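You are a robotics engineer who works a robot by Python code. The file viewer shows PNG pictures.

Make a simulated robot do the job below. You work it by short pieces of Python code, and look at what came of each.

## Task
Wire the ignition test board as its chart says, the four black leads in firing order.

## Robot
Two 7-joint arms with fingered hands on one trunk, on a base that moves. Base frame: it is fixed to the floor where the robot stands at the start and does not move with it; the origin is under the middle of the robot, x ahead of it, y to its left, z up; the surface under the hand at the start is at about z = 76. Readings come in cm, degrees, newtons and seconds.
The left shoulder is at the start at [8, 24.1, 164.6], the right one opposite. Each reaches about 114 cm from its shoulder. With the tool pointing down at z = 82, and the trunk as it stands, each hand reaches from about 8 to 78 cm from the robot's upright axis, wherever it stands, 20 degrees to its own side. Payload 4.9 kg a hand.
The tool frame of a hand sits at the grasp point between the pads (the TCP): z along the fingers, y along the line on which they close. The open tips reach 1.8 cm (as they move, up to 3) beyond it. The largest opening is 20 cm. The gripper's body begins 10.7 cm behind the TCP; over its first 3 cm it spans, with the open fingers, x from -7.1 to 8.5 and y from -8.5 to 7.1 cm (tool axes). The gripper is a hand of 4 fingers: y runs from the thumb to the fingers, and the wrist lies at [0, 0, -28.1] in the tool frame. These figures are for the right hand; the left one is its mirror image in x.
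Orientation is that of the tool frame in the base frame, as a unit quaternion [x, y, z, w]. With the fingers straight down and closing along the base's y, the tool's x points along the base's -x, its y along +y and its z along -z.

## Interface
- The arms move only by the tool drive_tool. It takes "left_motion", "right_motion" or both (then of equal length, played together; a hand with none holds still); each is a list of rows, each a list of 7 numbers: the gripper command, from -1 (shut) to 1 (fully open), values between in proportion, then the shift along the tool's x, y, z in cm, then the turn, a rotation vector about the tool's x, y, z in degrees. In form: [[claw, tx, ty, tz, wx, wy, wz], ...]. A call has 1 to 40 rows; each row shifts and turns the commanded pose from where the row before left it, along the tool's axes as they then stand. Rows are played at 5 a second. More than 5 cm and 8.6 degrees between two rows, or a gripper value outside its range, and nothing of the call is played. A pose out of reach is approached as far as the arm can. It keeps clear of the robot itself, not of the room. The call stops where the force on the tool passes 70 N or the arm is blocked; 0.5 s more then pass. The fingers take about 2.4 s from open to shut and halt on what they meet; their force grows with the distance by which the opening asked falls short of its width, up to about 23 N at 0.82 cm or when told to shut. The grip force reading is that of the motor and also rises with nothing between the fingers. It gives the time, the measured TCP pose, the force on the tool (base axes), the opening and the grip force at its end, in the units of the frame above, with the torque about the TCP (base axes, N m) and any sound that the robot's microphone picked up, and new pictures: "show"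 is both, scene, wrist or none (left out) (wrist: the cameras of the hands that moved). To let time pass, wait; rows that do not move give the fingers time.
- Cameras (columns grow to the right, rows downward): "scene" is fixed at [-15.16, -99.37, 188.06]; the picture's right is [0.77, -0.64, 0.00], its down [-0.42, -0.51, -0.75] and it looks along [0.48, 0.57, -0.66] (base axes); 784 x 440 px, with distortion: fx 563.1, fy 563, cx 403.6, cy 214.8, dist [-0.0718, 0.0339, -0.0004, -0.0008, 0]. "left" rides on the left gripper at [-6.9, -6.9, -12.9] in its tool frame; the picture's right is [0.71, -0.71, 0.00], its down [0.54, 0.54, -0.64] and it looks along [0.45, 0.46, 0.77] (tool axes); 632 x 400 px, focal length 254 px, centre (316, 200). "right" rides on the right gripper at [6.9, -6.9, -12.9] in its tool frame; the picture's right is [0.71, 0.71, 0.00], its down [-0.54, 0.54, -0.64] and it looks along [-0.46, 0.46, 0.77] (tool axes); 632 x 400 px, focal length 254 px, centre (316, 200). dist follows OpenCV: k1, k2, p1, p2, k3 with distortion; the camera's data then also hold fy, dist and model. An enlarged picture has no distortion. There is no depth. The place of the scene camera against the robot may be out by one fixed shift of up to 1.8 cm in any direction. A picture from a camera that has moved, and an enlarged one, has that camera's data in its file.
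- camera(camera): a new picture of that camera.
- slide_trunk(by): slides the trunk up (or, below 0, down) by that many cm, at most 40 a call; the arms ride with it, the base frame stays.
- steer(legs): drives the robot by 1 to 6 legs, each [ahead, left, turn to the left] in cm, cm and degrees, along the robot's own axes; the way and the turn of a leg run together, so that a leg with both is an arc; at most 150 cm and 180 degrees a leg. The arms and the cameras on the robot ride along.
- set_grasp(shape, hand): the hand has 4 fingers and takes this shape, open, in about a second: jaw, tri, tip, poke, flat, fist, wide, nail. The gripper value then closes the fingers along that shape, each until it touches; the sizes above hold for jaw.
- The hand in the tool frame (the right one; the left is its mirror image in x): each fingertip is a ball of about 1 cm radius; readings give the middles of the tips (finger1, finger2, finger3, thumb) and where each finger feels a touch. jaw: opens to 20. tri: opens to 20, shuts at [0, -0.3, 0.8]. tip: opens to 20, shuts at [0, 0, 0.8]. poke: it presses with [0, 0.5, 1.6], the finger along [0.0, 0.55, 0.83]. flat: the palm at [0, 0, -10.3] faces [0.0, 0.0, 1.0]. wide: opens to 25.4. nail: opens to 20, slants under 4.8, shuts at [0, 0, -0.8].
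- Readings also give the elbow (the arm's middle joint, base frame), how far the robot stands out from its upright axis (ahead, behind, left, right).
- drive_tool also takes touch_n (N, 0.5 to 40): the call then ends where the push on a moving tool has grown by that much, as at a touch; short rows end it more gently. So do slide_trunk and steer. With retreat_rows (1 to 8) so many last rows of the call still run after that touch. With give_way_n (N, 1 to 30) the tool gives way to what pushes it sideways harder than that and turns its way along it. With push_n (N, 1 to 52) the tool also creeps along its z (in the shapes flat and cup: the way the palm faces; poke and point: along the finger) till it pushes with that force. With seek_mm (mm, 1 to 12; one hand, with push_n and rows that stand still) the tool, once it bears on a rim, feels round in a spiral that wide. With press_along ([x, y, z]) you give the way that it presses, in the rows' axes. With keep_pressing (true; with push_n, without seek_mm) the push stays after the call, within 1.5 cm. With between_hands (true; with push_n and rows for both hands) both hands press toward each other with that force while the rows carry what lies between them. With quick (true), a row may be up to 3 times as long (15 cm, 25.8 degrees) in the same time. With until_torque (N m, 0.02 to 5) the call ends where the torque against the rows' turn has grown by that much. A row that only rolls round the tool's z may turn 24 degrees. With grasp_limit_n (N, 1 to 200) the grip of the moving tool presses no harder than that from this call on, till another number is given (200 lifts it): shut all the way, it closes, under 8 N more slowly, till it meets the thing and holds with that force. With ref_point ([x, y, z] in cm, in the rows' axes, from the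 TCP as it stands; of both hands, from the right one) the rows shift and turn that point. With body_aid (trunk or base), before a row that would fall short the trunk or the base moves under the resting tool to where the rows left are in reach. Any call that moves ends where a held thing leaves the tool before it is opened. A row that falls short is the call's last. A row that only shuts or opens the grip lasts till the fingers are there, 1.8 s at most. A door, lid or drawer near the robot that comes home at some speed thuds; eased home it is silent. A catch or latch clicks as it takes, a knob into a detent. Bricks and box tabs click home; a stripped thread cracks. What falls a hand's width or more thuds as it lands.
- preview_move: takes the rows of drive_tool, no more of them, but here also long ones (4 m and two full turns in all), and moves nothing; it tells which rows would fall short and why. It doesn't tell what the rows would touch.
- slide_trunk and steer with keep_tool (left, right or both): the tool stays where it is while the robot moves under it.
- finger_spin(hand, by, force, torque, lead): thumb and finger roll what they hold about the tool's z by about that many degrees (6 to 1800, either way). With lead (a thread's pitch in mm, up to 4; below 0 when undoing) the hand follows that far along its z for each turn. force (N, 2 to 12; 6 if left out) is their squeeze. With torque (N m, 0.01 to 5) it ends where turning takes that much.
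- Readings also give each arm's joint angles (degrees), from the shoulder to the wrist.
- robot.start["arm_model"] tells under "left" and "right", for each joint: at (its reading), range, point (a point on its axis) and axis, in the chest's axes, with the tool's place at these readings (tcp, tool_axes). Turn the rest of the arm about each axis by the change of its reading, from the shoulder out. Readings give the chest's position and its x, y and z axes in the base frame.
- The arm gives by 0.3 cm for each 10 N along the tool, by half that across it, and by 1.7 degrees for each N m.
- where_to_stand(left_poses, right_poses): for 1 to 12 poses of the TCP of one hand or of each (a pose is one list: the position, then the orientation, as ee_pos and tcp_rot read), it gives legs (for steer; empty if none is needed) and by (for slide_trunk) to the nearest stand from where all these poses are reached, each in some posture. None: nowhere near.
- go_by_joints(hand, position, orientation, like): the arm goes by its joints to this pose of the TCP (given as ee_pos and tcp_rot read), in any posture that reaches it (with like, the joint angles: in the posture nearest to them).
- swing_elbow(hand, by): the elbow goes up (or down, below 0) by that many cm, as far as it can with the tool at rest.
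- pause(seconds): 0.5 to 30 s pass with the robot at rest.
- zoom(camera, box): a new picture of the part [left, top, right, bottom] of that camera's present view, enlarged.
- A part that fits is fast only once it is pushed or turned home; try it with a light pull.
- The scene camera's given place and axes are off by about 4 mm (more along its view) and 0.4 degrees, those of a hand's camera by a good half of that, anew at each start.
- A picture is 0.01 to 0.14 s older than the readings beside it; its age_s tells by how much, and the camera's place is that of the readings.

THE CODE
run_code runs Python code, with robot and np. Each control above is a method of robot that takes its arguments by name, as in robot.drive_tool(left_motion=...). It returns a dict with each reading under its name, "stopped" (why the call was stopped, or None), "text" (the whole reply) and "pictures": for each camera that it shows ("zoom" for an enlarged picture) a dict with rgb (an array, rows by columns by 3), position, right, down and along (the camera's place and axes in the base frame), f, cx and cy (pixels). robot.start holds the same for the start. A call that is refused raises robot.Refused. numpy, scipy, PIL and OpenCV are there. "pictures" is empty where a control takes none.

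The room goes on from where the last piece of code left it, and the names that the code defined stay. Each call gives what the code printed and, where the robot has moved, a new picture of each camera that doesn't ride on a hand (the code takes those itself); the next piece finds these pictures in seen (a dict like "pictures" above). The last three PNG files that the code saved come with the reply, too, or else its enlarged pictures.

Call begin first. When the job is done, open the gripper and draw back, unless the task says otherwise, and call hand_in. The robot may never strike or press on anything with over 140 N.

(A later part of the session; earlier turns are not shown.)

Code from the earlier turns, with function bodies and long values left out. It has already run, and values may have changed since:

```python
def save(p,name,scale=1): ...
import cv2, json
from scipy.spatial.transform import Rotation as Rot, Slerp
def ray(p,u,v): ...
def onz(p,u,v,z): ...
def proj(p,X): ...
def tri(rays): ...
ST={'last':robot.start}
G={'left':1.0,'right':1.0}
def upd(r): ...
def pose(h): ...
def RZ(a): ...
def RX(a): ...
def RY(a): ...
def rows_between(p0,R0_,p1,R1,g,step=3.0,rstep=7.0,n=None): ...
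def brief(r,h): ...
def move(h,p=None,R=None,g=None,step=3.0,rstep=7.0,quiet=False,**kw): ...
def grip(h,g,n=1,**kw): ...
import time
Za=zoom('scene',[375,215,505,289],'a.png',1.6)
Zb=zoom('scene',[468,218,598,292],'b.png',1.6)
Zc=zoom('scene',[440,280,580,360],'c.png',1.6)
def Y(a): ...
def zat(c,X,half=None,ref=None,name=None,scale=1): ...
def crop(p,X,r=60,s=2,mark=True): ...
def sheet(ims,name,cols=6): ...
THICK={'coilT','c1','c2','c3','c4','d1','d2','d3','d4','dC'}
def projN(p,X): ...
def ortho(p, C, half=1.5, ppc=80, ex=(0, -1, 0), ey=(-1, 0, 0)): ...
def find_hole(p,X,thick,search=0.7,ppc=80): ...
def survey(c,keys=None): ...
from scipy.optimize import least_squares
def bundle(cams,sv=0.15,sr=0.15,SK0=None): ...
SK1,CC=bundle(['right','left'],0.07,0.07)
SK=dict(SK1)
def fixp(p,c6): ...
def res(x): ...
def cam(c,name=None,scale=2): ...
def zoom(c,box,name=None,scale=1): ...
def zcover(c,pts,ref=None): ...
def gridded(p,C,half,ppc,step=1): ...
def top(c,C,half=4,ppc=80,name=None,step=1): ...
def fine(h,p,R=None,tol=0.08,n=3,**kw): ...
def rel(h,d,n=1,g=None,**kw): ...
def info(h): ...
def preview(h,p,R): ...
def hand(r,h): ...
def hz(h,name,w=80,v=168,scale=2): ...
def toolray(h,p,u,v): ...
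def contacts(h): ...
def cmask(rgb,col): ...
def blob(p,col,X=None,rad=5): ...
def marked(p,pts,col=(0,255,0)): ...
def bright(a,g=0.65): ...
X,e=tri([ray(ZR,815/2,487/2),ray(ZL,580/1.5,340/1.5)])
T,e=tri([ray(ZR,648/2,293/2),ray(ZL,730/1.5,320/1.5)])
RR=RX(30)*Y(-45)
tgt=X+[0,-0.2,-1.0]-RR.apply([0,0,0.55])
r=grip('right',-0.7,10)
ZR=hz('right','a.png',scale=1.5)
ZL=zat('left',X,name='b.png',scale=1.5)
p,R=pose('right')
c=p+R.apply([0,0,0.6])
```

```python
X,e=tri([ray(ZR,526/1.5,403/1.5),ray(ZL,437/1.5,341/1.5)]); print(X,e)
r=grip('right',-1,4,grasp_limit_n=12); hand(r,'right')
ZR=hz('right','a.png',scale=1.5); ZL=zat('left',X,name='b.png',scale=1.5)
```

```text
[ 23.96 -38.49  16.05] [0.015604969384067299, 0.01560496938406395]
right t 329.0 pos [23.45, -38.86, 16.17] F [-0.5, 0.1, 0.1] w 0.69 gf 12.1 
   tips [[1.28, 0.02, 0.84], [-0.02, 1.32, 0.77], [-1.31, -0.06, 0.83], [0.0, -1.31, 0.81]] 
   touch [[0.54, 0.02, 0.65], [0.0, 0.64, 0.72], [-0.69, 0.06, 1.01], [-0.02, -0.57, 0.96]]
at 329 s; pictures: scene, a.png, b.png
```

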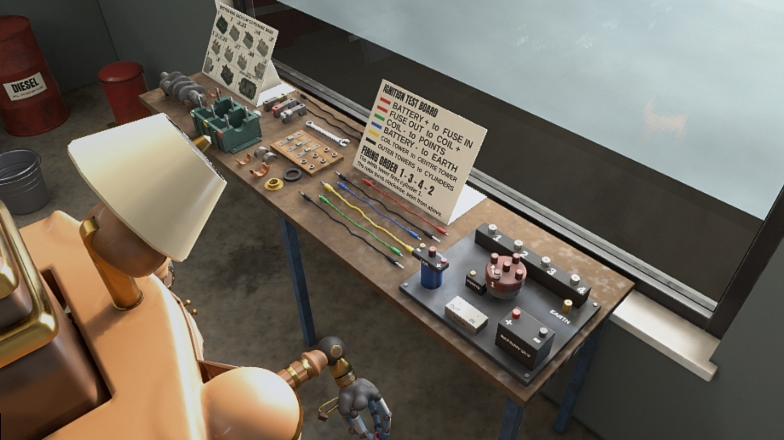

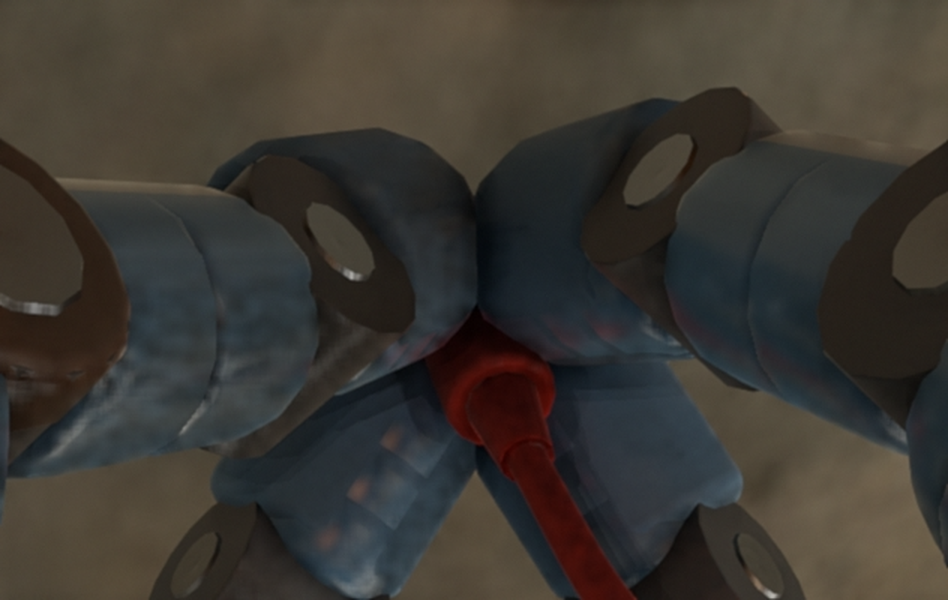

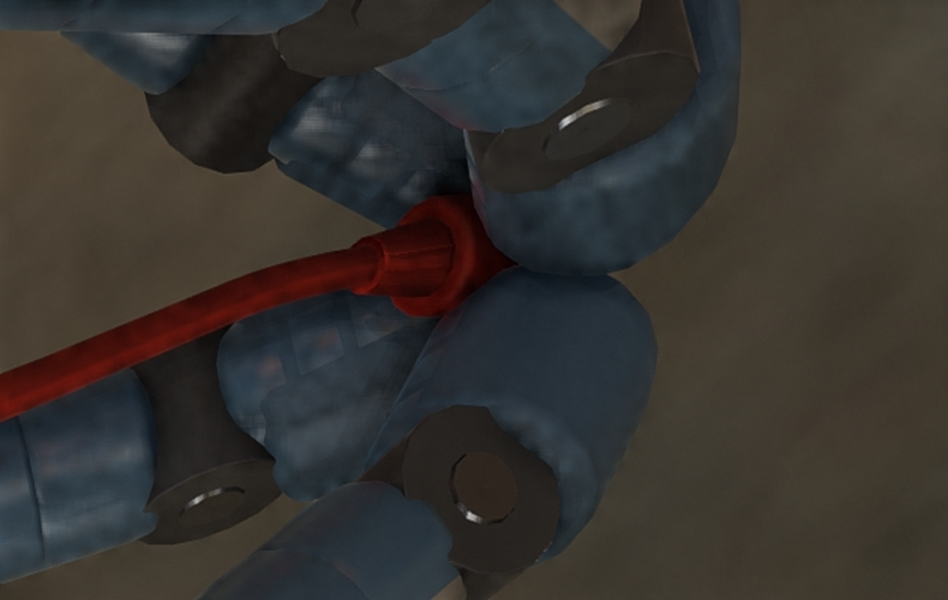

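```python
def move2(pl,Rl,pr,Rr_,step=2.5,rstep=6.0,quiet=False,**kw):
    a=pose('left');b=pose('right')
    pl=a[0] if pl is None else np.array(pl,float); pr=b[0] if pr is None else np.array(pr,float)
    Rl=a[1] if Rl is None else Rl; Rr_=b[1] if Rr_ is None else Rr_
    n=max(len(rows_between(*a,pl,Rl,0,step,rstep)),len(rows_between(*b,pr,Rr_,0,step,rstep)))
    A=rows_between(*a,pl,Rl,G['left'],n=n);B=rows_between(*b,pr,Rr_,G['right'],n=n)
    for i in range(0,n,40):
        r=upd(robot.drive_tool(left_motion=A[i:i+40],right_motion=B[i:i+40],**kw))
        if r['stopped']: break
    el=np.linalg.norm(pose('left')[0]-pl); er=np.linalg.norm(pose('right')[0]-pr)
    al=np.degrees((pose('left')[1].inv()*Rl).magnitude()); ar=np.degrees((pose('right')[1].inv()*Rr_).magnitude())
    if not quiet or r['stopped'] or max(el,er)>0.6 or max(al,ar)>2:
        print('t',r['time'],'L',r['left_ee_pos'],'R',r['right_ee_pos'],'err %.2f %.2f cm %.1f %.1f deg'%(el,er,al,ar),r['stopped'] or '')
    return r
RL=RX(-30)*Y(-135); RR=RX(30)*Y(-45)
move2([27,-26,36],RL,[24,-40,19],RR)
r=move2([26,-26,30],RL,[26,-40,30],RR)
for b in (36,36):
    r=upd(robot.slide_trunk(by=b)); print(r['stopped'],r['trunk travel left (down, up)'],r['stands out'])
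hand(r,'left');hand(r,'right');info('left');info('right')
```

```text
t 330.3 L [26.9, -26.28, 35.99] R [24.13, -40.06, 18.89] err 0.30 0.18 cm 0.3 0.1 deg 
t 331.8 L [26.05, -26.03, 30.18] R [25.92, -39.89, 30.04] err 0.19 0.14 cm 0.1 0.3 deg 
None [-43.4, 40.6] [49.2, 30.0, 35.1, 32.0]
None [-79.4, 4.6] [49.1, 30.0, 35.1, 32.1]
left t 341.6 pos [26.16, -25.96, 102.17] F [-0.9, -0.7, 0.1] w 2.04 gf 12.2 
   tips [[-1.53, -0.42, 0.53], [0.47, 1.23, 0.45], [0.96, -0.12, 0.25], [-0.04, -1.14, 0.39]] 
   touch [[-0.98, -0.12, 0.46], [-0.04, 0.7, 0.53], [0.33, -0.01, 0.55], [-0.22, -0.54, 0.65]]  
right t 341.6 pos [26.02, -39.94, 101.85] F [-0.8, -0.2, 0.1] w 0.74 gf 12.1 
   tips [[1.41, 0.08, 0.81], [0.06, 1.51, 0.79], [-1.31, 0.09, 0.81], [-0.05, -1.14, 0.77]] 
   touch [[0.57, 0.0, 0.7], [-0.12, 0.66, 0.7], [-0.51, 0.11, 0.83], [-0.03, -0.49, 0.93]]  
left [26.16, -25.96, 102.17] [40.7, -18.4, -32.6, 100.8, 19.8, -90.3, -55.2] elbow [-14.36, -17.16, 133.77]
right [26.02, -39.94, 101.85] [0.8, -14.6, -4.3, 100.9, 28.8, -85.0, -44.1] elbow [-14.74, -56.22, 133.33]
at 342 s; pictures: scene
```

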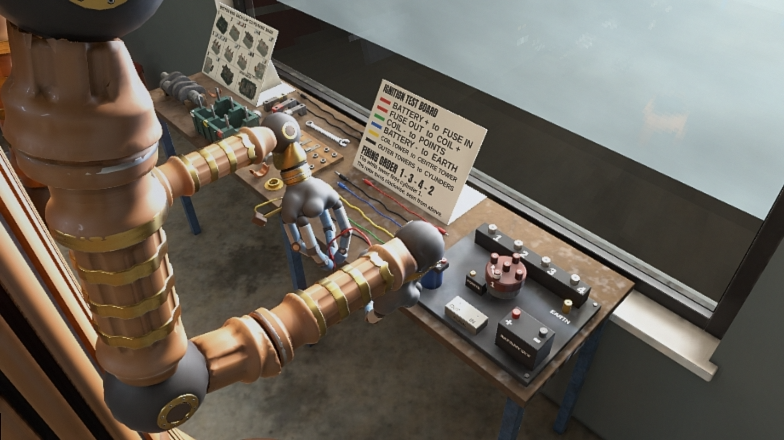

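```python
move2([26,-26,108],RL,[26,-40,108],RR)
r=upd(robot.steer(legs=[[19,-10,0]])); print(r['robot x, y, heading'],r['stopped'])
MV={}
def own(h):
    z=zoom(h,[316-53,185-33,316+53,185+34]); P,R=pose(h)
    return dict(p=z,P=P,R=R,tips=np.array(ST['last'][h+'_fingertips']),touch=ST['last'].get(h+'_touch'))
def grid_img(a,s=1.0,step=50):
    a=cv2.resize(bright(a,0.75),None,fx=s,fy=s,interpolation=cv2.INTER_CUBIC)
    return a
def measure_views(C):
    C=np.array(C,float); A=RX(-55)*Y(-135); B=RX(55)*Y(-45); ims={}
    for h,o,Rh,Ro in (('right','left',B,A),('left','right',A,B)):
        pin=C+[0,(-3 if h=='right' else 3),-3]
        ph=pin-Rh.apply([0,0,2.8]); po=pin-Ro.apply([0,0,10.5])+[3.2,0,0]
        move2(*((po,Ro,ph,Rh) if h=='right' else (ph,Rh,po,Ro)),quiet=True); grip(h,G[h],2)
        m=own(h); m['q']=zat(o,m['P']+m['R'].apply([0,0,2.6])); MV[h]=m
        ims[h]=[grid_img(m['p']['rgb']),grid_img(m['q']['rgb'])]
    sheet(ims['left']+ims['right'],'a.png',2)
measure_views([46,-42,110]); info('left');info('right')
```

```text
t 343.2 L [25.94, -26.03, 107.96] R [26.05, -40.17, 107.99] err 0.08 0.18 cm 0.3 0.2 deg 
[3.05, -42.75, -0.2] None
left [46.06, -36.89, 108.58] [45.4, -14.7, -27.8, 96.8, 45.8, -100.8, -60.6] elbow [6.97, -25.25, 133.19]
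right [49.14, -47.46, 113.07] [5.7, -9.4, -0.1, 100.1, 55.1, -95.0, -47.8] elbow [8.07, -66.29, 132.66]
at 350 s; pictures: scene, a.png
```

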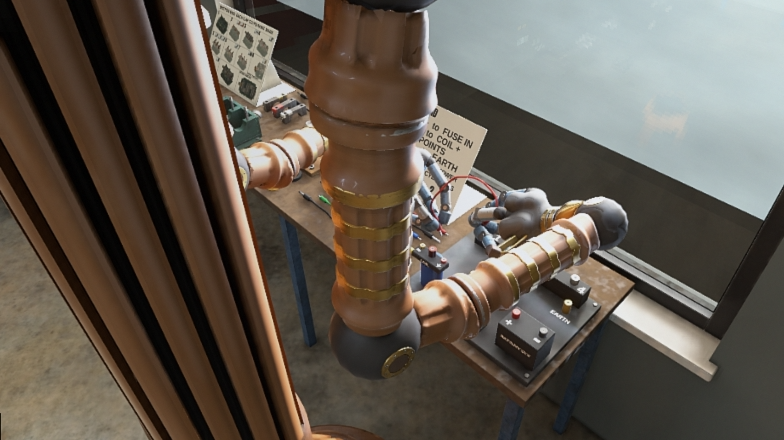

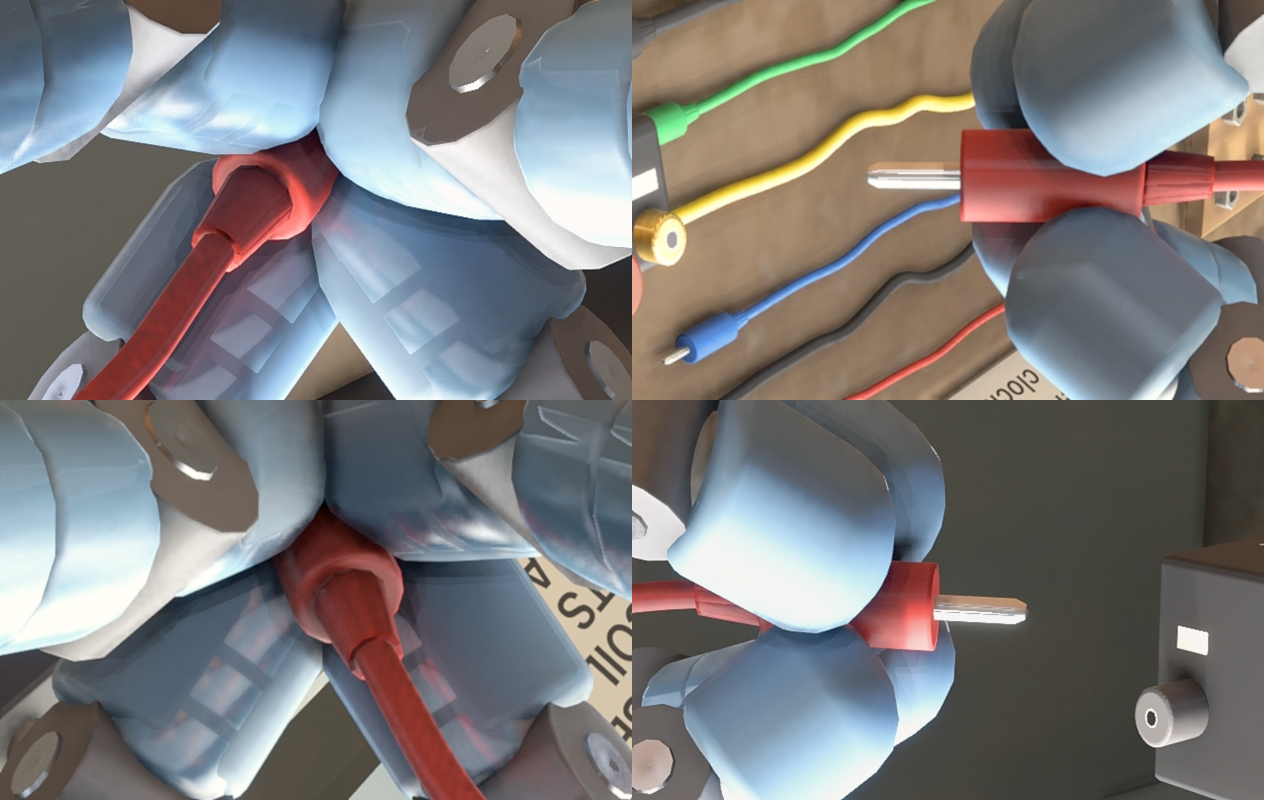

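```python
DIM={False:dict(tip=-1.35,sh=0,rear=2.6,rel=3.6,r=0.61,rp=0.18,rr=0.27),True:dict(tip=-2.4,sh=0,rear=2.8,rel=3.8,r=0.78,rp=0.3,rr=0.38)}
PL={}
def circ(c,a,r):
    e1=np.cross(a,[1,0.3,0.1]); e1/=np.linalg.norm(e1); e2=np.cross(a,e1); t=np.linspace(0,2*np.pi,40)
    return c+r*(np.cos(t)[:,None]*e1+np.sin(t)[:,None]*e2)
def draw_plug(p,sh,a,thick,s=1.0):
    D=DIM[thick]; im=grid_img(p['rgb'],s)
    for k,r_ in (('tip',0.03),('sh',D['r']),('sh',D['rp']),('rear',D['r']),('rel',D['rr'])):
        u,v=projN(p,circ(sh+a*D[k],a,r_)); cv2.polylines(im,[np.int32(np.c_[u,v]*s*16)],True,(0,255,255),1,cv2.LINE_AA,4)
    return im
def fit_plug(h,own_pts,oth_pts,thick):
    m=MV[h]; D=DIM[thick]; P,R=m['P'],m['R']; ring=m['tips'].mean(0)
    def unpack(x):
        a=np.array([x[3],x[4],-1.0]); return x[:3],a/np.linalg.norm(a)
    def res(x):
        sh,a=unpack(x); out=[]
        for k,uv in own_pts.items(): out+=list((proj(m['p'],P+R.apply(sh+a*D[k]))-uv)/3)
        for k,uv in oth_pts.items(): out+=list((proj(m['q'],P+R.apply(sh+a*D[k])+x[5:8])-uv)/2.5)
        return np.r_[out,np.cross(ring-sh,a)/0.12,x[5:8]/0.12]
    s=least_squares(res,[0,0,2.4,0,0,0,0,0]); sh,a=unpack(s.x)
    PL[h]=dict(sh=sh,a=a,tip=sh+a*D['tip'],thick=thick)
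    print(h,'shoulder',sh,'axis',a,'tilt %.1f'%np.degrees(np.arccos(-a[2])),'tip',PL[h]['tip'],'ring above shoulder %.2f'%((ring-sh)@a),'shift',s.x[5:8],'maxres %.1f'%np.abs(s.fun).max())
    print('   fingertip clearance over shoulder',np.round((m['tips']-sh)@a-1.15,2))
    return [draw_plug(m['p'],P+R.apply(sh),R.apply(a),thick),draw_plug(m['q'],P+R.apply(sh)+s.x[5:8],R.apply(a),thick)]
A=fit_plug('left',dict(rear=(262,196),rel=(217,247)),dict(tip=(235,176),sh=(333,176),rear=(511,175),rel=(581,174)),False)
B=fit_plug('right',dict(rear=(351,200),rel=(373,257)),dict(tip=(396,211),sh=(300,207),rel=(65,198)),False)
sheet(A+B,'a.png',2)
```

```text
left shoulder [ 0.34 -0.46  2.02] axis [-0.34  0.29 -0.9 ] tilt 26.3 tip [ 0.79 -0.85  3.23] ring above shoulder 1.66 shift [-0.06 -0.09 -0.1 ] maxres 1.7
   fingertip clearance over shoulder [0.76 0.7  0.32 0.24]
right shoulder [-0.27 -0.25  2.53] axis [ 0.15  0.14 -0.98] tilt 11.9 tip [-0.47 -0.44  3.85] ring above shoulder 1.80 shift [ 0.14 -0.05  0.28] maxres 2.3
   fingertip clearance over shoulder [0.84 0.85 0.43 0.48]
at 350 s; pictures: a.png
```

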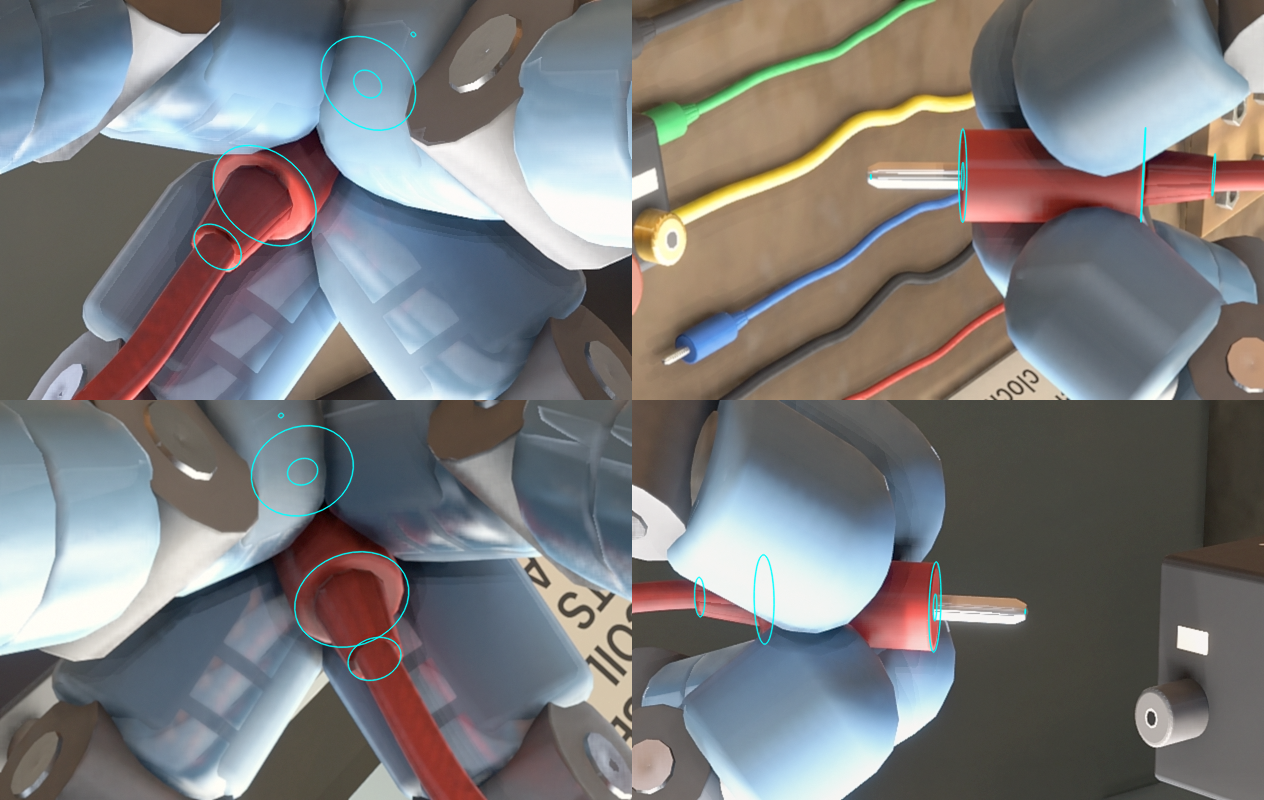

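```python
Za_,Zb_,Zc_=[fixp(z,CC['scene']) for z in (Za,Zb,Zc)]
def corners(p,uvs,z): return np.array([onz(p,u/1.6,v/1.6,z)[:2] for u,v in uvs])
def height(p,top,bot,zb):
    B=onz(p,bot[0]/1.6,bot[1]/1.6,zb); return tri([ray(p,top[0]/1.6,top[1]/1.6),(B,np.array([0,0,1.]))])[0][2]
# plate height from fuse (top z known)
Fc=onz(Zc_,326/1.6,425/1.6,80.9); zb=tri([ray(Zc_,318/1.6,488/1.6),(Fc,np.array([0,0,1.]))])[0][2]; print('plate',zb)
hb=height(Zc_,(521,374),(489,560),zb); print('bat',hb,corners(Zc_,[(521,374),(679,233),(1022,467),(866,622)],hb))
print('fuse',corners(Zc_,[(54,225),(162,139),(432,333),(326,425)],80.9))
hc=height(Zb_,(78,108),(65,228),zb); print('bar',hc,corners(Zb_,[(78,108),(165,42),(1187,660)],hc))
print('coil',corners(Za_,[(358,345),(712,462),(620,528)],87.5))
hp=height(Za_,(876,572),(868,670),zb); print('points',hp,corners(Za_,[(876,572),(935,528)],hp),corners(Zc_,[(378,50)],hp))
print('dist',corners(Zb_,[(172,480),(556,505),(370,626)],86.5))
L=cam('left','a.png')
for nm,uv in dict(pip=(817,303),dip=(686,323)).items():
    o,d=toolray('left',L,uv[0]/2,uv[1]/2); print(nm,o+d*(-1.15-o[0])/d[0])
```

```text
plate 78.13401182110937
bat 86.10751102628984 [[ 51.11 -53.48]
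 [ 57.7  -53.01]
 [ 58.56 -63.63]
 [ 51.96 -64.1 ]]
fuse [[ 48.44 -39.16]
 [ 52.9  -38.87]
 [ 53.7  -48.56]
 [ 49.29 -48.86]]
bar 82.9267572751758 [[ 71.95 -26.31]
 [ 75.9  -25.96]
 [ 78.65 -59.49]]
coil [[ 50.22 -24.77]
 [ 54.36 -33.86]
 [ 51.   -34.02]]
points 82.00388853664228 [[ 58.72 -35.93]
 [ 61.04 -35.82]] [[ 59.18 -41.12]]
dist [[ 60.71 -40.32]
 [ 67.55 -47.29]
 [ 60.85 -47.  ]]
pip [-1.15 -5.92 -4.8 ]
dip [-1.15 -3.02 -2.11]
at 350 s; pictures: a.png
```

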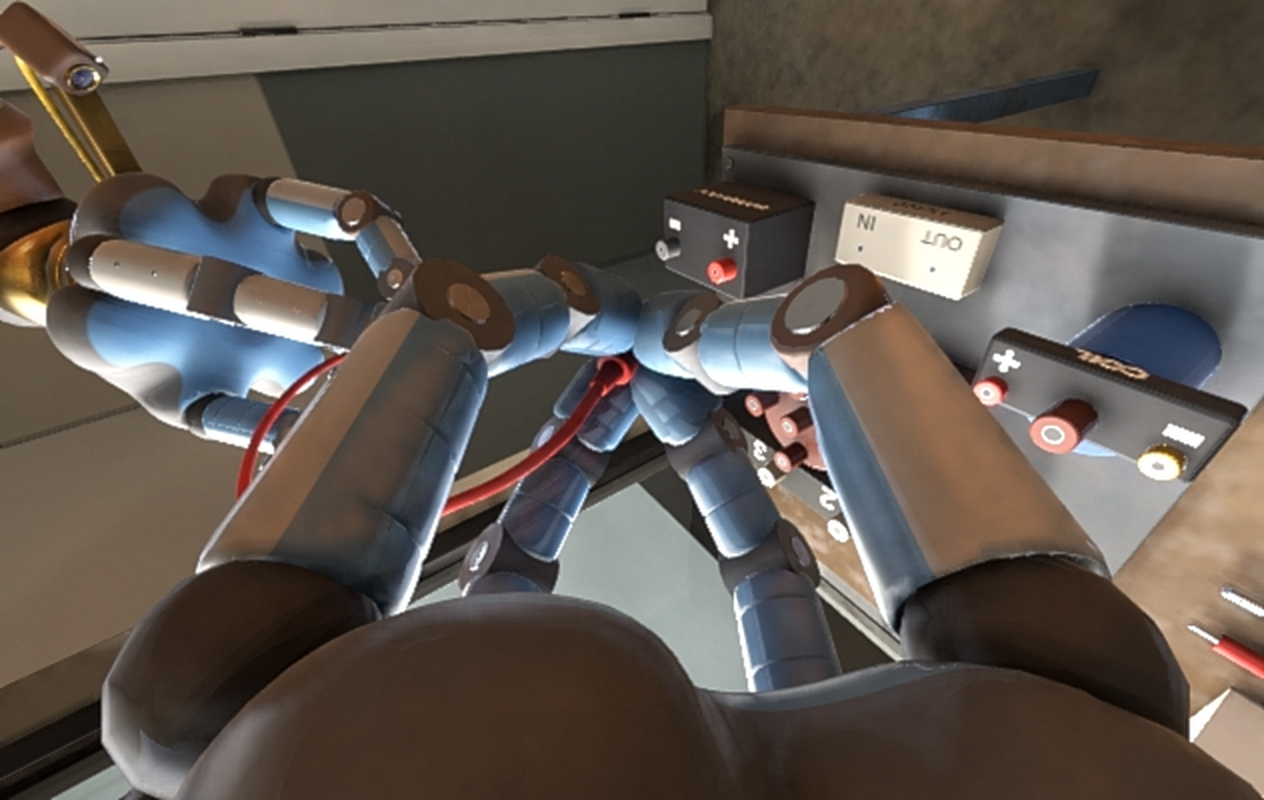

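```python
TH=np.radians(4.55); BU=np.array([np.cos(TH),np.sin(TH)]); BV=np.array([-np.sin(TH),np.cos(TH)])
def sd_box(P,c,hu,hv,z0,z1):
    d=P[:,:2]-c; q=np.c_[np.abs(d@BU)-hu,np.abs(d@BV)-hv,np.abs(P[:,2]-(z0+z1)/2)-(z1-z0)/2]
    return np.linalg.norm(np.maximum(q,0),axis=1)+np.minimum(q.max(1),0)
def sd_cyl(P,c,r,z0,z1):
    q=np.c_[np.linalg.norm(P[:,:2]-np.array(c)[:2],axis=1)-r,np.abs(P[:,2]-(z0+z1)/2)-(z1-z0)/2]
    return np.linalg.norm(np.maximum(q,0),axis=1)+np.minimum(q.max(1),0)
PLUGGED=set()
def obstacles(P,skip=None):
    o={'table':sd_box(P,[63,27],24.5,95,73,76),'plate':sd_box(P,[63.6,-43.3],16.2,20.4,76,78.1),
       'bat':sd_box(P,[54.85,-58.55],3.35,5.35,78,86.2),'fuse':sd_box(P,[51.1,-43.85],2.25,4.9,78,80.9),
       'bar':sd_box(P,[75.3,-42.9],2.0,16.9,78,83.0),'coilp':sd_box(P,[52.4,-29.2],1.75,4.7,85.5,87.5),'coil':sd_cyl(P,[52.9,-29.15],2.6,78,86),
       'pts':sd_box(P,[60.1,-38.4],1.3,2.7,78,82.0),'dist':sd_cyl(P,SK['dC'],5.0,78,86.6)}
    for k,X in SK.items():
        if k==skip: continue
        if k not in('fin','fout'): o[k]=sd_cyl(P,X,0.95 if k in THICK or k[:3] in('bat','ear') else 0.6,78 if k=='earth' else X[2]-2,X[2])
        if k in PLUGGED:
            D=DIM[k in THICK]; o['plug_'+k]=np.minimum(sd_cyl(P,X,D['r'],X[2],X[2]+D['rear']),sd_cyl(P,X,0.4,X[2],X[2]+D['rel']+1.5))
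    # chart: leaning plate
    d=P[:,:2]-np.array([71.4,-15.0]); u=d@BU; v=d@BV; zz=P[:,2]-76; tl=np.radians(15)
    q=np.c_[np.abs(u*np.cos(tl)-zz*np.sin(tl))-0.3,np.abs(v-20.7)-20.7,np.abs(u*np.sin(tl)+zz*np.cos(tl)-16)-16]
    o['chart']=np.linalg.norm(np.maximum(q,0),axis=1)+np.minimum(q.max(1),0)
    return o
def hand_spheres(h,rt=1.3,tips=True):
    S=[]; dl=rt-1.3
    chain=np.array([[rt,0.8,1.05],[3.05+dl,-1.8,1.25],[5.95+0.6*dl,-4.7,1.3],[5.3,-11.5,1.4]])
    for e in ((1,0),(0,1),(-1,0),(0,-1)):
        for i in range(3):
            for t in np.linspace(0,1,4 if i<2 else 6)[(0 if i==0 and tips else 1):]:
                r_,z_,w=chain[i]*(1-t)+chain[i+1]*t; S.append([e[0]*r_,e[1]*r_,z_,w])
        S.append([e[0]*3.6,e[1]*3.6,-13.8,3.3])
    for a in(-1,1):
        for b in(-1,1): S.append([2.2*a,2.2*b,-13.5,3.2])
    sx=1 if h=='right' else -1
    S+=[[6.9*sx,-6.9,-13.6,1.7],[5.5*sx,-5.5,-16,1.0],[4*sx,-4,-19,1.0],[0,0,-18,4.3],[0,0,-22,4.2],[0,0,-28,5.3]]
    return np.array(S)
def clearance(h,P,R,skip=None,rt=1.3,tips=False):
    S=hand_spheres(h,rt,tips); W=P+R.apply(S[:,:3]); o=obstacles(W,skip)
    k=min(o,key=lambda k:(o[k]-S[:,3]).min()); return float((o[k]-S[:,3]).min()),k
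def hand_gap(Pl,Rl,Pr,Rr_,rt=1.5):
    A=hand_spheres('left',rt);B=hand_spheres('right',rt); a=Pl+Rl.apply(A[:,:3]); b=Pr+Rr_.apply(B[:,:3])
    return float((np.linalg.norm(a[:,None]-b[None],axis=2)-A[:,3,None]-B[None,:,3]).min())
NAT={'left':Y(-135),'right':Y(-45)}
def upright(h,psi=0):
    a=NAT[h].apply(PL[h]['a']); ax=np.cross(a,[0,0,1]); s=np.linalg.norm(ax)
    return RZ(psi)*Rot.from_rotvec(ax/max(s,1e-9)*np.arcsin(s))*NAT[h]
def at_tip(h,X,R): return np.array(X,float)-R.apply(PL[h]['tip'])
def scan(h,k,psis=range(-90,91,15)):
    out=[]
    for psi in psis:
        R=upright(h,psi); P=SK[k]-R.apply(PL[h]['sh']); c=clearance(h,P,R,k,1.9)
        out.append('%d:%.1f %s'%(psi,c[0],c[1]))
    print(h,k,' | '.join(out))
scan('left','fin');scan('right','bat+')
```

```text
left fin -90:-1.1 dist | -75:0.3 fuse | -60:-1.3 dist | -45:-1.8 dist | -30:-1.6 dist | -15:-0.1 dist | 0:0.3 fuse | 15:0.2 fuse | 30:0.2 fuse | 45:0.2 fuse | 60:0.2 fuse | 75:0.2 fuse | 90:0.2 fuse
right bat+ -90:2.6 bat | -75:2.6 bat | -60:2.6 bat | -45:2.6 bat | -30:2.6 bat | -15:2.6 bat | 0:2.6 bat | 15:2.6 bat | 30:2.6 bat | 45:2.6 bat | 60:2.6 bat | 75:2.6 bat | 90:2.6 bat
at 350 s; pictures: none, as the robot has not moved
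```

```python
def clear_ex(h,P,R,ex,rt=1.9):
    S=hand_spheres(h,rt,False); W=P+R.apply(S[:,:3]); o=obstacles(W,ex[0])
    l=sorted(((o[k]-S[:,3]).min(),k) for k in o if k not in ex); return ' '.join('%s %.1f'%(k,v) for v,k in l[:2])
for psi in (10,20,30,40,50): 
    R=upright('left',psi); print(psi,clear_ex('left',SK['fin']-R.apply(PL['left']['sh']),R,['fin','fuse']))
Ri=upright('left',30); Pi=at_tip('left',SK['fin']+[0,0,3],Ri)
Rw=RX(35)*Y(-45); Pw=np.array([52,-56,97.])
print(hand_gap(Pi,Ri,Pw,Rw),hand_gap(Pi+[0,0,10],Ri,Pw+[0,0,4],Rw),clearance('right',Pw,Rw))
move2(Pi+[-1,1,12],Ri,Pw+[0,-2,6],Rw)
r=move2(Pi,Ri,Pw,Rw,step=1.5); grip('left',-1,2)
def see_hole(h,k,name=None):
    z=zat(h,SK[k]); X,s,r_,im=find_hole(z,SK[k],k in THICK,0.8)
    P,R=pose(h); tip=P+R.apply(PL[h]['tip'])
    print('hole',k,X,'off',X-SK[k],'score %.0f'%s,'tip',tip)
    a=grid_img(z['rgb']); cv2.drawMarker(a,tuple(int(v) for v in proj(z,X)),(0,255,0),cv2.MARKER_CROSS,10,1); cv2.drawMarker(a,tuple(int(v) for v in proj(z,tip)),(0,255,255),cv2.MARKER_CROSS,10,1)
    return X,s,a
X,s,a=see_hole('left','fin'); 
z=zat('right',SK['fin']+[0,0,2]); sheet([a,grid_img(z['rgb'])],'a.png',2)
zat('scene',SK['fin']+[0,0,5],name='b.png');
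```

```text
10 d1 2.3 dist 2.4
20 d1 1.7 dist 2.1
30 d1 1.4 dist 2.0
40 d1 1.4 dist 2.0
50 d1 1.8 dist 2.3
3.903486584022379 2.9679055204209366 (7.780555207646151, 'bat+')
t 351.9 L [51.3, -44.99, 99.22] R [51.93, -58.08, 102.78] err 0.22 0.24 cm 0.5 0.3 deg 
t 354.7 L [52.14, -46.0, 87.3] R [52.03, -56.16, 97.16] err 0.08 0.23 cm 0.5 0.2 deg 
hole fin [ 52.11 -46.56  80.91] off [-0.07 -0.07  0.  ] score 44 tip [ 52.16 -46.42  83.9 ]
at 355 s; pictures: scene, a.png, b.png
```

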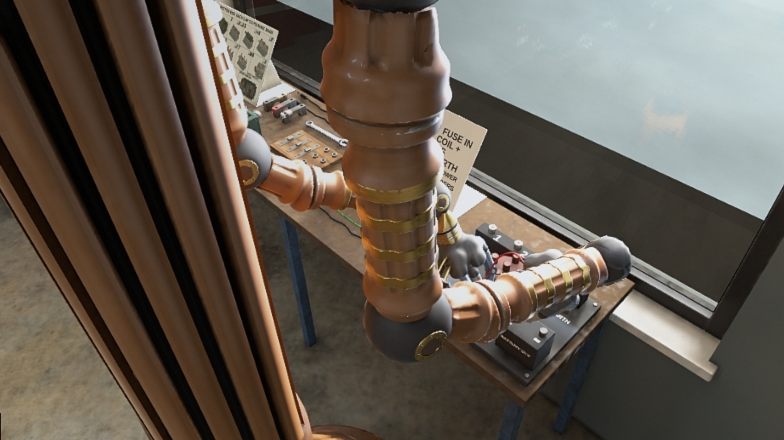

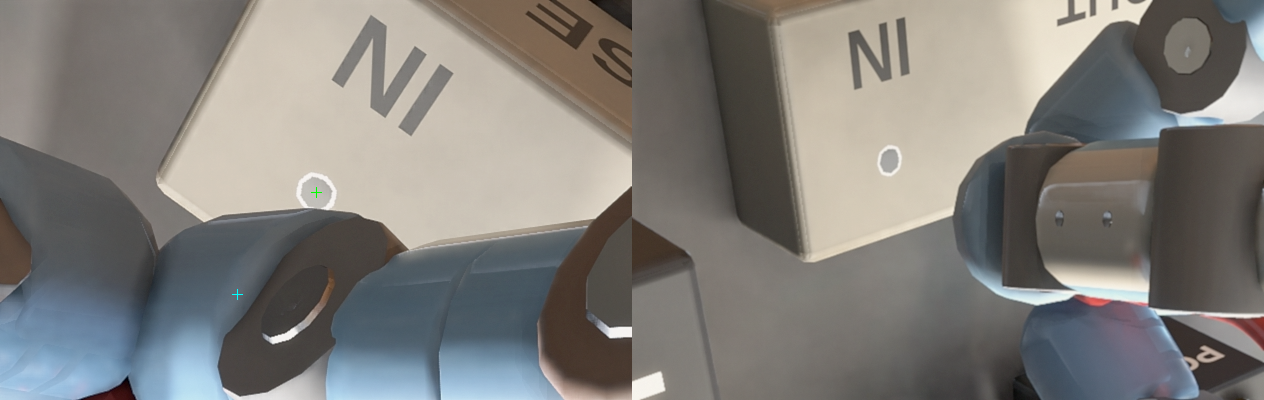

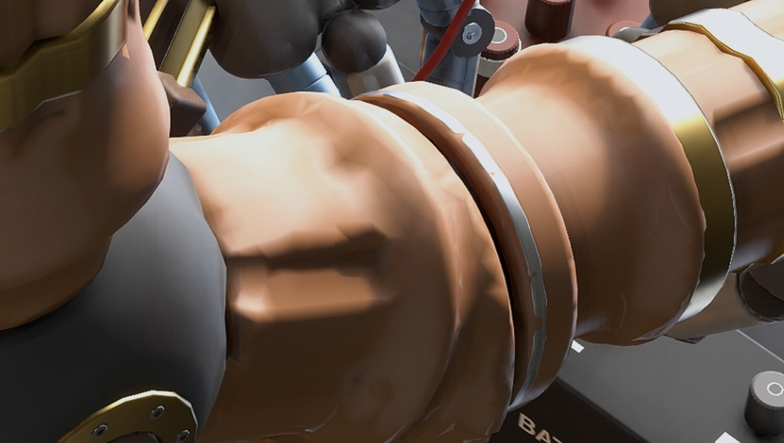

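```python
def tipw(h): P,R=pose(h); return P+R.apply(PL[h]['tip'])
def st(h,k,r):
    print(h,'t',r['time'],'tip-socket',tipw(h)-SK[k],'F',r[h+'_wrist_force'],'M',r[h+'_moment'],'gf',r[h+'_grip_force'],'|',r['stopped'] or '',[l for l in r['text'].split('\n') if l.startswith('heard') or 'seek' in l or 'sank' in l or 'felt' in l] or '')
d=X-tipw('left')
r=rel('left',[d[0],d[1],d[2]+0.6],4); st('left','fin',r)
r=rel('left',[0,0,-1.8],18,touch_n=2.5); st('left','fin',r); hand(r,'left')
a=hz('left',None); z=zat('right',SK['fin']+[0,0,1]); sheet([grid_img(a['rgb']),grid_img(z['rgb'])],'a.png',2)
```

```text
left t 356.5 tip-socket [-0.1  -0.01  0.57] F [-0.4, 0.3, -0.3] M [-0.01, -0.02, -0.05] gf 11.6 |  
left t 359.1 tip-socket [-0.15 -0.14 -0.06] F [-0.1, 0.9, 0.3] M [0.03, -0.01, -0.01] gf 12.1 | stopped in row 10 (left hand): the force on the tool changed by as much as was asked; the commanded pose now lies on the row's line, as far along as the tool got 
left t 359.1 pos [52.0, -46.2, 84.25] F [-0.1, 0.9, 0.3] w 1.92 gf 12.1 
   tips [[-1.38, -0.42, 0.48], [0.32, 1.31, 0.47], [0.93, -0.05, 0.36], [-0.04, -1.14, 0.39]] 
   touch [[-0.84, -0.14, 0.44], [0.03, 0.69, 0.45], [0.33, -0.05, 0.54], [-0.11, -0.49, 0.61]] stopped in row 10 (left hand): the force on the tool changed by as much as was asked; the commanded pose now lies on the row's line, as far along as the tool got
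at 359 s; pictures: scene, a.png
```

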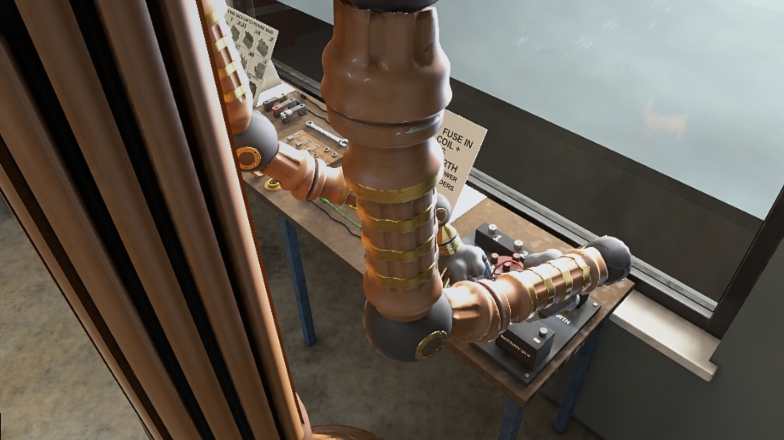

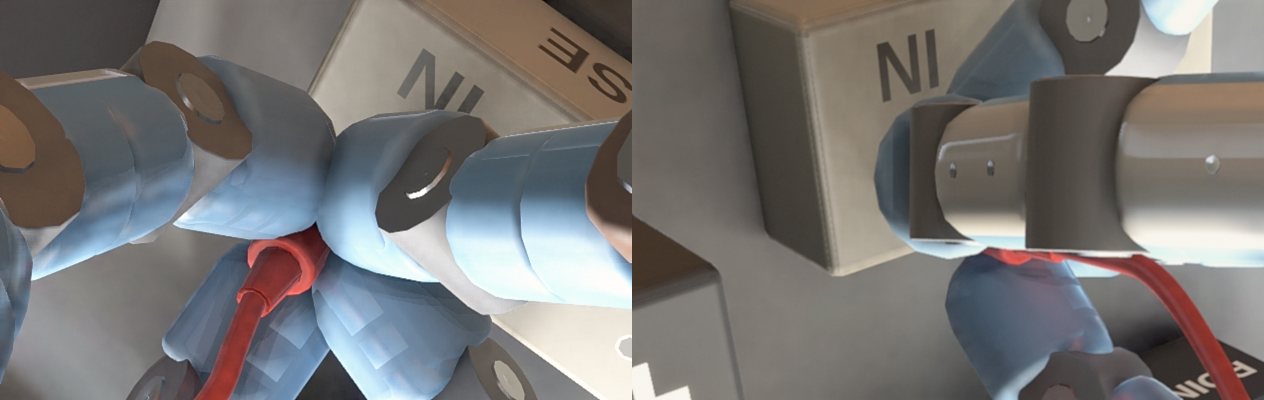

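```python
r=grip('left',-1,2,grasp_limit_n=20); hand(r,'left')
r=grip('left',-1,3,push_n=12,seek_mm=4,press_along=[float(v) for v in -PL['left']['a']]); st('left','fin',r); hand(r,'left')
print(r['text'].split('chest axes')[1])
a=hz('left',None); z=zat('right',SK['fin']+[0,0,1]); sheet([grid_img(a['rgb']),grid_img(z['rgb'])],'a.png',2)
```

```text
left t 359.9 pos [52.0, -46.2, 84.25] F [-0.4, 0.0, -0.3] w 1.98 gf 14.1 
   tips [[-1.38, -0.42, 0.48], [0.47, 1.2, 0.52], [0.82, 0.0, 0.27], [0.02, -1.07, 0.31]] 
   touch [[-0.93, -0.12, 0.51], [0.03, 0.68, 0.44], [0.23, -0.13, 0.39], [-0.1, -0.53, 0.49]]  
left t 377.0 tip-socket [-0.43 -0.53 -0.17] F [-0.3, 0.6, 0.8] M [0.0, -0.03, 0.02] gf 19.6 |  
left t 377.0 pos [51.72, -46.52, 84.13] F [-0.3, 0.6, 0.8] w 1.93 gf 19.6 
   tips [[-1.38, -0.42, 0.48], [0.47, 1.2, 0.52], [0.8, -0.15, 0.21], [0.03, -0.99, 0.3]] 
   touch [[-0.92, 0.1, 0.56], [-0.03, 0.73, 0.41], [0.23, -0.04, 0.32], [-0.11, -0.36, 0.37]]  
: [[1.0, -0.0021, -0.0025], [0.0021, 1.0, 0.0007], [0.0025, -0.0007, 1.0]]
stops so far: 1
at 377 s; pictures: scene, a.png
```

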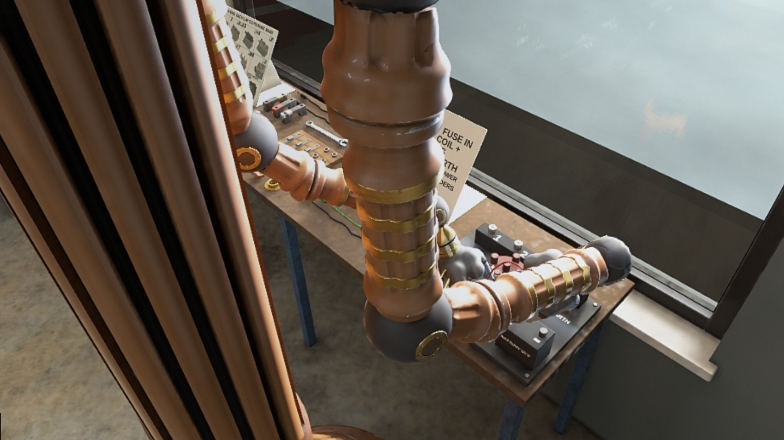

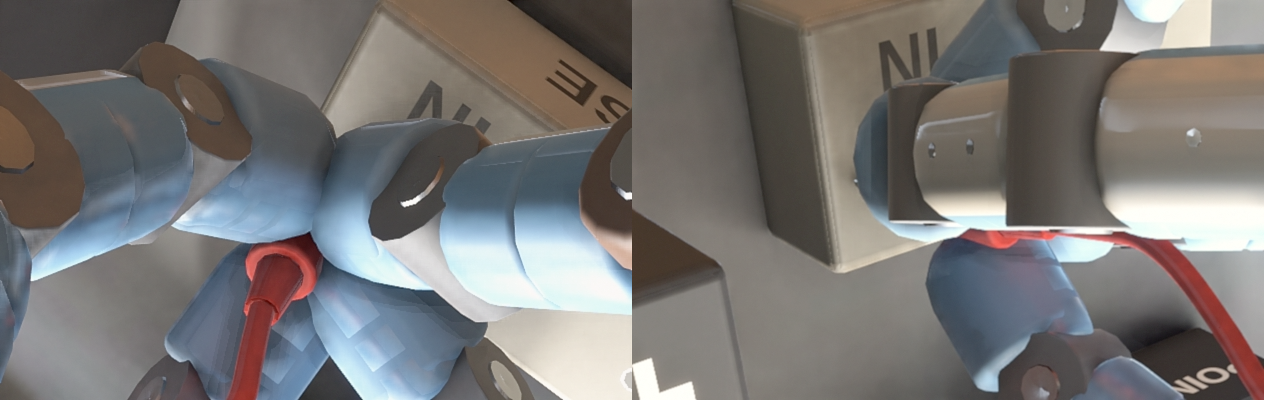

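```python
r=rel('left',[0.3,0.4,1.0],3); st('left','fin',r)
CAMT={}
for h in ('left','right'):
    p=cam(h); P,R=pose(h)
    CAMT[h]=(R.inv().apply(p['position']-P),R.inv().as_matrix()@np.array([p['right'],p['down'],p['along']]).T)
def seg_clear(a,b,W,rad):
    d=b-a; t=np.clip((W-a)@d/(d@d),0,1); return (np.linalg.norm(W-(a+t[:,None]*d),axis=1)-rad).min()
def other(h): return 'left' if h=='right' else 'right'
def find_view(o,Ph,Rh,k,n=6000,maxd=21,seed=0,minc=3.0,az0=None,maxang=65,top=4):
    h=other(o); rng=np.random.default_rng(seed); X=SK[k]+[0,0,0.15]
    Sh=hand_spheres(h,1.3); Wh=Ph+Rh.apply(Sh[:,:3]); So=hand_spheres(o,1.3); co,Mo=CAMT[o]
    own_=np.array([s for s in So if not(abs(s[0])>5 and abs(s[1])>5)])
    # free sight directions
    dirs=[]
    for az in range(0,360,5):
        for el in range(12,46,3):
            v=np.array([np.cos(np.radians(az))*np.cos(np.radians(el)),np.sin(np.radians(az))*np.cos(np.radians(el)),np.sin(np.radians(el))])
            if seg_clear(X,X+30*v,Wh,Sh[:,3])<0.25: continue
            pts=X+np.arange(1.5,30,0.7)[:,None]*v
            if min(d.min() for d in obstacles(pts,k).values())<0.3: continue
            dirs.append((az,el,v))
    res=[]; base=(RX(35) if o=='right' else RX(-35))*NAT[o]
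    for i in range(n):
        az,el,v=dirs[rng.integers(len(dirs))]; dist=rng.uniform(16,30)
        R=Rot.from_rotvec(rng.normal(0,0.55,3))*base
        ang=np.degrees((R*base.inv()).magnitude())
        zt=R.apply([0,0,1])
        if ang>maxang or zt[2]>-0.35: continue
        dc=Mo.T@R.inv().apply(-v)
        if dc[2]<0.3: continue
        u,vv=316+254*dc[0]/dc[2],200+254*dc[1]/dc[2]
        if not(35<u<597 and 25<vv<280): continue
        if seg_clear(co+R.inv().apply(-v)*2.5,co+R.inv().apply(-v)*dist,own_[:,:3],own_[:,3])<0.6: continue
        P=X+dist*v-R.apply(co); dd=np.linalg.norm(P-Ph)
        if dd>maxd: continue
        W=P+R.apply([0,0,-28])
        bx,by=ST['last']['robot x, y, heading'][:2]
        if np.hypot(W[0]-bx,W[1]-by)<33: continue
        g=hand_gap(*((Ph,Rh,P,R) if h=='left' else (P,R,Ph,Rh)))
        if g<minc: continue
        c=clearance(o,P,R,None,1.3,True)[0]-1.5
        if c<minc: continue
        res.append((ang+abs(el-28)*1.0+dist*0.5-2*min(g,6)-2*min(c,6),P,R,dict(az=az,el=el,dist=round(dist),ang=round(ang),gap=round(g,1),clr=round(c,1),uv=(round(u),round(vv)),d=round(dd,1))))
    res.sort(key=lambda x:x[0])
    for x in res[:top]: print(round(x[0]),x[1],x[2].apply([0,0,1]),x[3])
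    return res
t=time.time()
Pi=SK['fin']-Ri.apply(PL['left']['tip'])
vs=find_view('right',Pi,Ri,'fin',20000); print(len(vs),time.time()-t)
```

```text
left t 378.1 tip-socket [-0.2  -0.08  0.82] F [-0.1, -0.5, -0.1] M [-0.02, 0.01, -0.03] gf 19.9 |  
28 [ 38.79 -52.56  84.01] [-0.18  0.48 -0.86] {'az': 220, 'el': 27, 'dist': 29, 'ang': 28, 'gap': 4.1, 'clr': 3.3, 'uv': (293, 277), 'd': np.float64(14.8)}
34 [ 54.28 -55.27  95.78] [ 0.02  0.73 -0.69] {'az': 250, 'el': 45, 'dist': 30, 'ang': 21, 'gap': 5.2, 'clr': 4.2, 'uv': (281, 60), 'd': np.float64(14.9)}
39 [ 47.34 -57.21  92.65] [ 0.51  0.56 -0.66] {'az': 215, 'el': 36, 'dist': 29, 'ang': 33, 'gap': 4.4, 'clr': 3.8, 'uv': (317, 60), 'd': np.float64(14.7)}
40 [ 50.59 -55.74  93.77] [ 0.19  0.52 -0.83] {'az': 235, 'el': 42, 'dist': 30, 'ang': 25, 'gap': 3.4, 'clr': 3.5, 'uv': (331, 92), 'd': np.float64(13.6)}
24 6.699134111404419
at 378 s; pictures: scene
```

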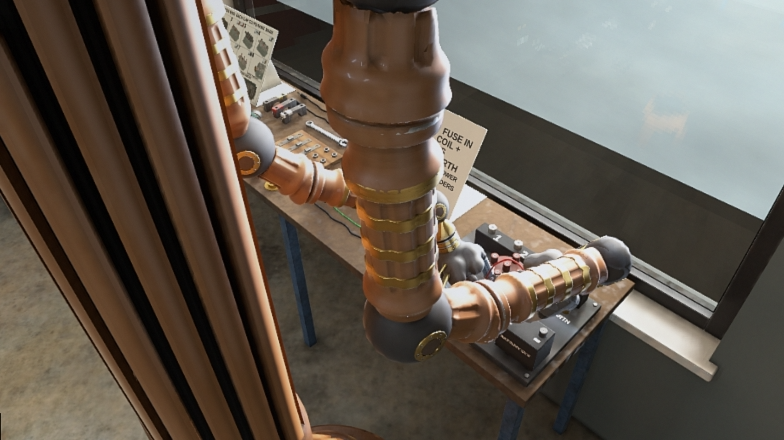

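```python
def path_check(pl,Rl,pr,Rr_,n=12,start=None):
    a,b=start or (pose('left'),pose('right'))
    pl=a[0] if pl is None else np.array(pl,float); pr=b[0] if pr is None else np.array(pr,float)
    Rl=a[1] if Rl is None else Rl; Rr_=b[1] if Rr_ is None else Rr_
    g=[];cl=[];cr=[];dd=[]
    for t in np.linspace(0,1,n+1)[1:]:
        P1=a[0]*(1-t)+pl*t; R1=a[1]*Rot.from_rotvec((a[1].inv()*Rl).as_rotvec()*t)
        P2=b[0]*(1-t)+pr*t; R2=b[1]*Rot.from_rotvec((b[1].inv()*Rr_).as_rotvec()*t)
        g.append(hand_gap(P1,R1,P2,R2)); cl.append(clearance('left',P1,R1,None,1.3,True)); cr.append(clearance('right',P2,R2,None,1.3,True)); dd.append(np.linalg.norm(P1-P2))
    return dict(gap=round(min(g),1),left=(round(min(cl)[0],1),min(cl)[1]),right=(round(min(cr)[0],1),min(cr)[1]),maxd=round(max(dd),1))
_,Pv,Rv,inf=vs[2]
print(path_check(None,None,Pv,Rv))
r=move('right',Pv,Rv,step=1.5); info('right')
r=rel('left',[0.1,0,-1.3],13,touch_n=2); st('left','fin',r)
Zv=zat('right',SK['fin']+[0,0,0.8],name='a.png',scale=2)
m=own('left'); save(m['p'],'b.png')
```

```text
{'gap': 4.1, 'left': (2.0, 'fuse'), 'right': (5.3, 'bat'), 'maxd': np.float64(15.5)}
right t=379.8 pos [47.26, -57.01, 92.56] F [-0.7, -0.1, -0.6] w 0.73 gf 11.7 stop: None
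   err [-0.08  0.2  -0.09] 0.1 deg
right [47.26, -57.01, 92.56] [11.1, -20.6, 2.1, 82.6, 59.0, -51.1, -72.4] elbow [-0.22, -64.52, 134.23]
left t 382.5 tip-socket [-0.14 -0.11 -0.21] F [-0.3, 0.3, 0.6] M [0.0, 0.0, 0.01] gf 19.8 | stopped in row 11 (left hand): the force on the tool changed by as much as was asked; the commanded pose now lies on the row's line, as far along as the tool got
at 382 s; pictures: scene, a.png, b.png
```

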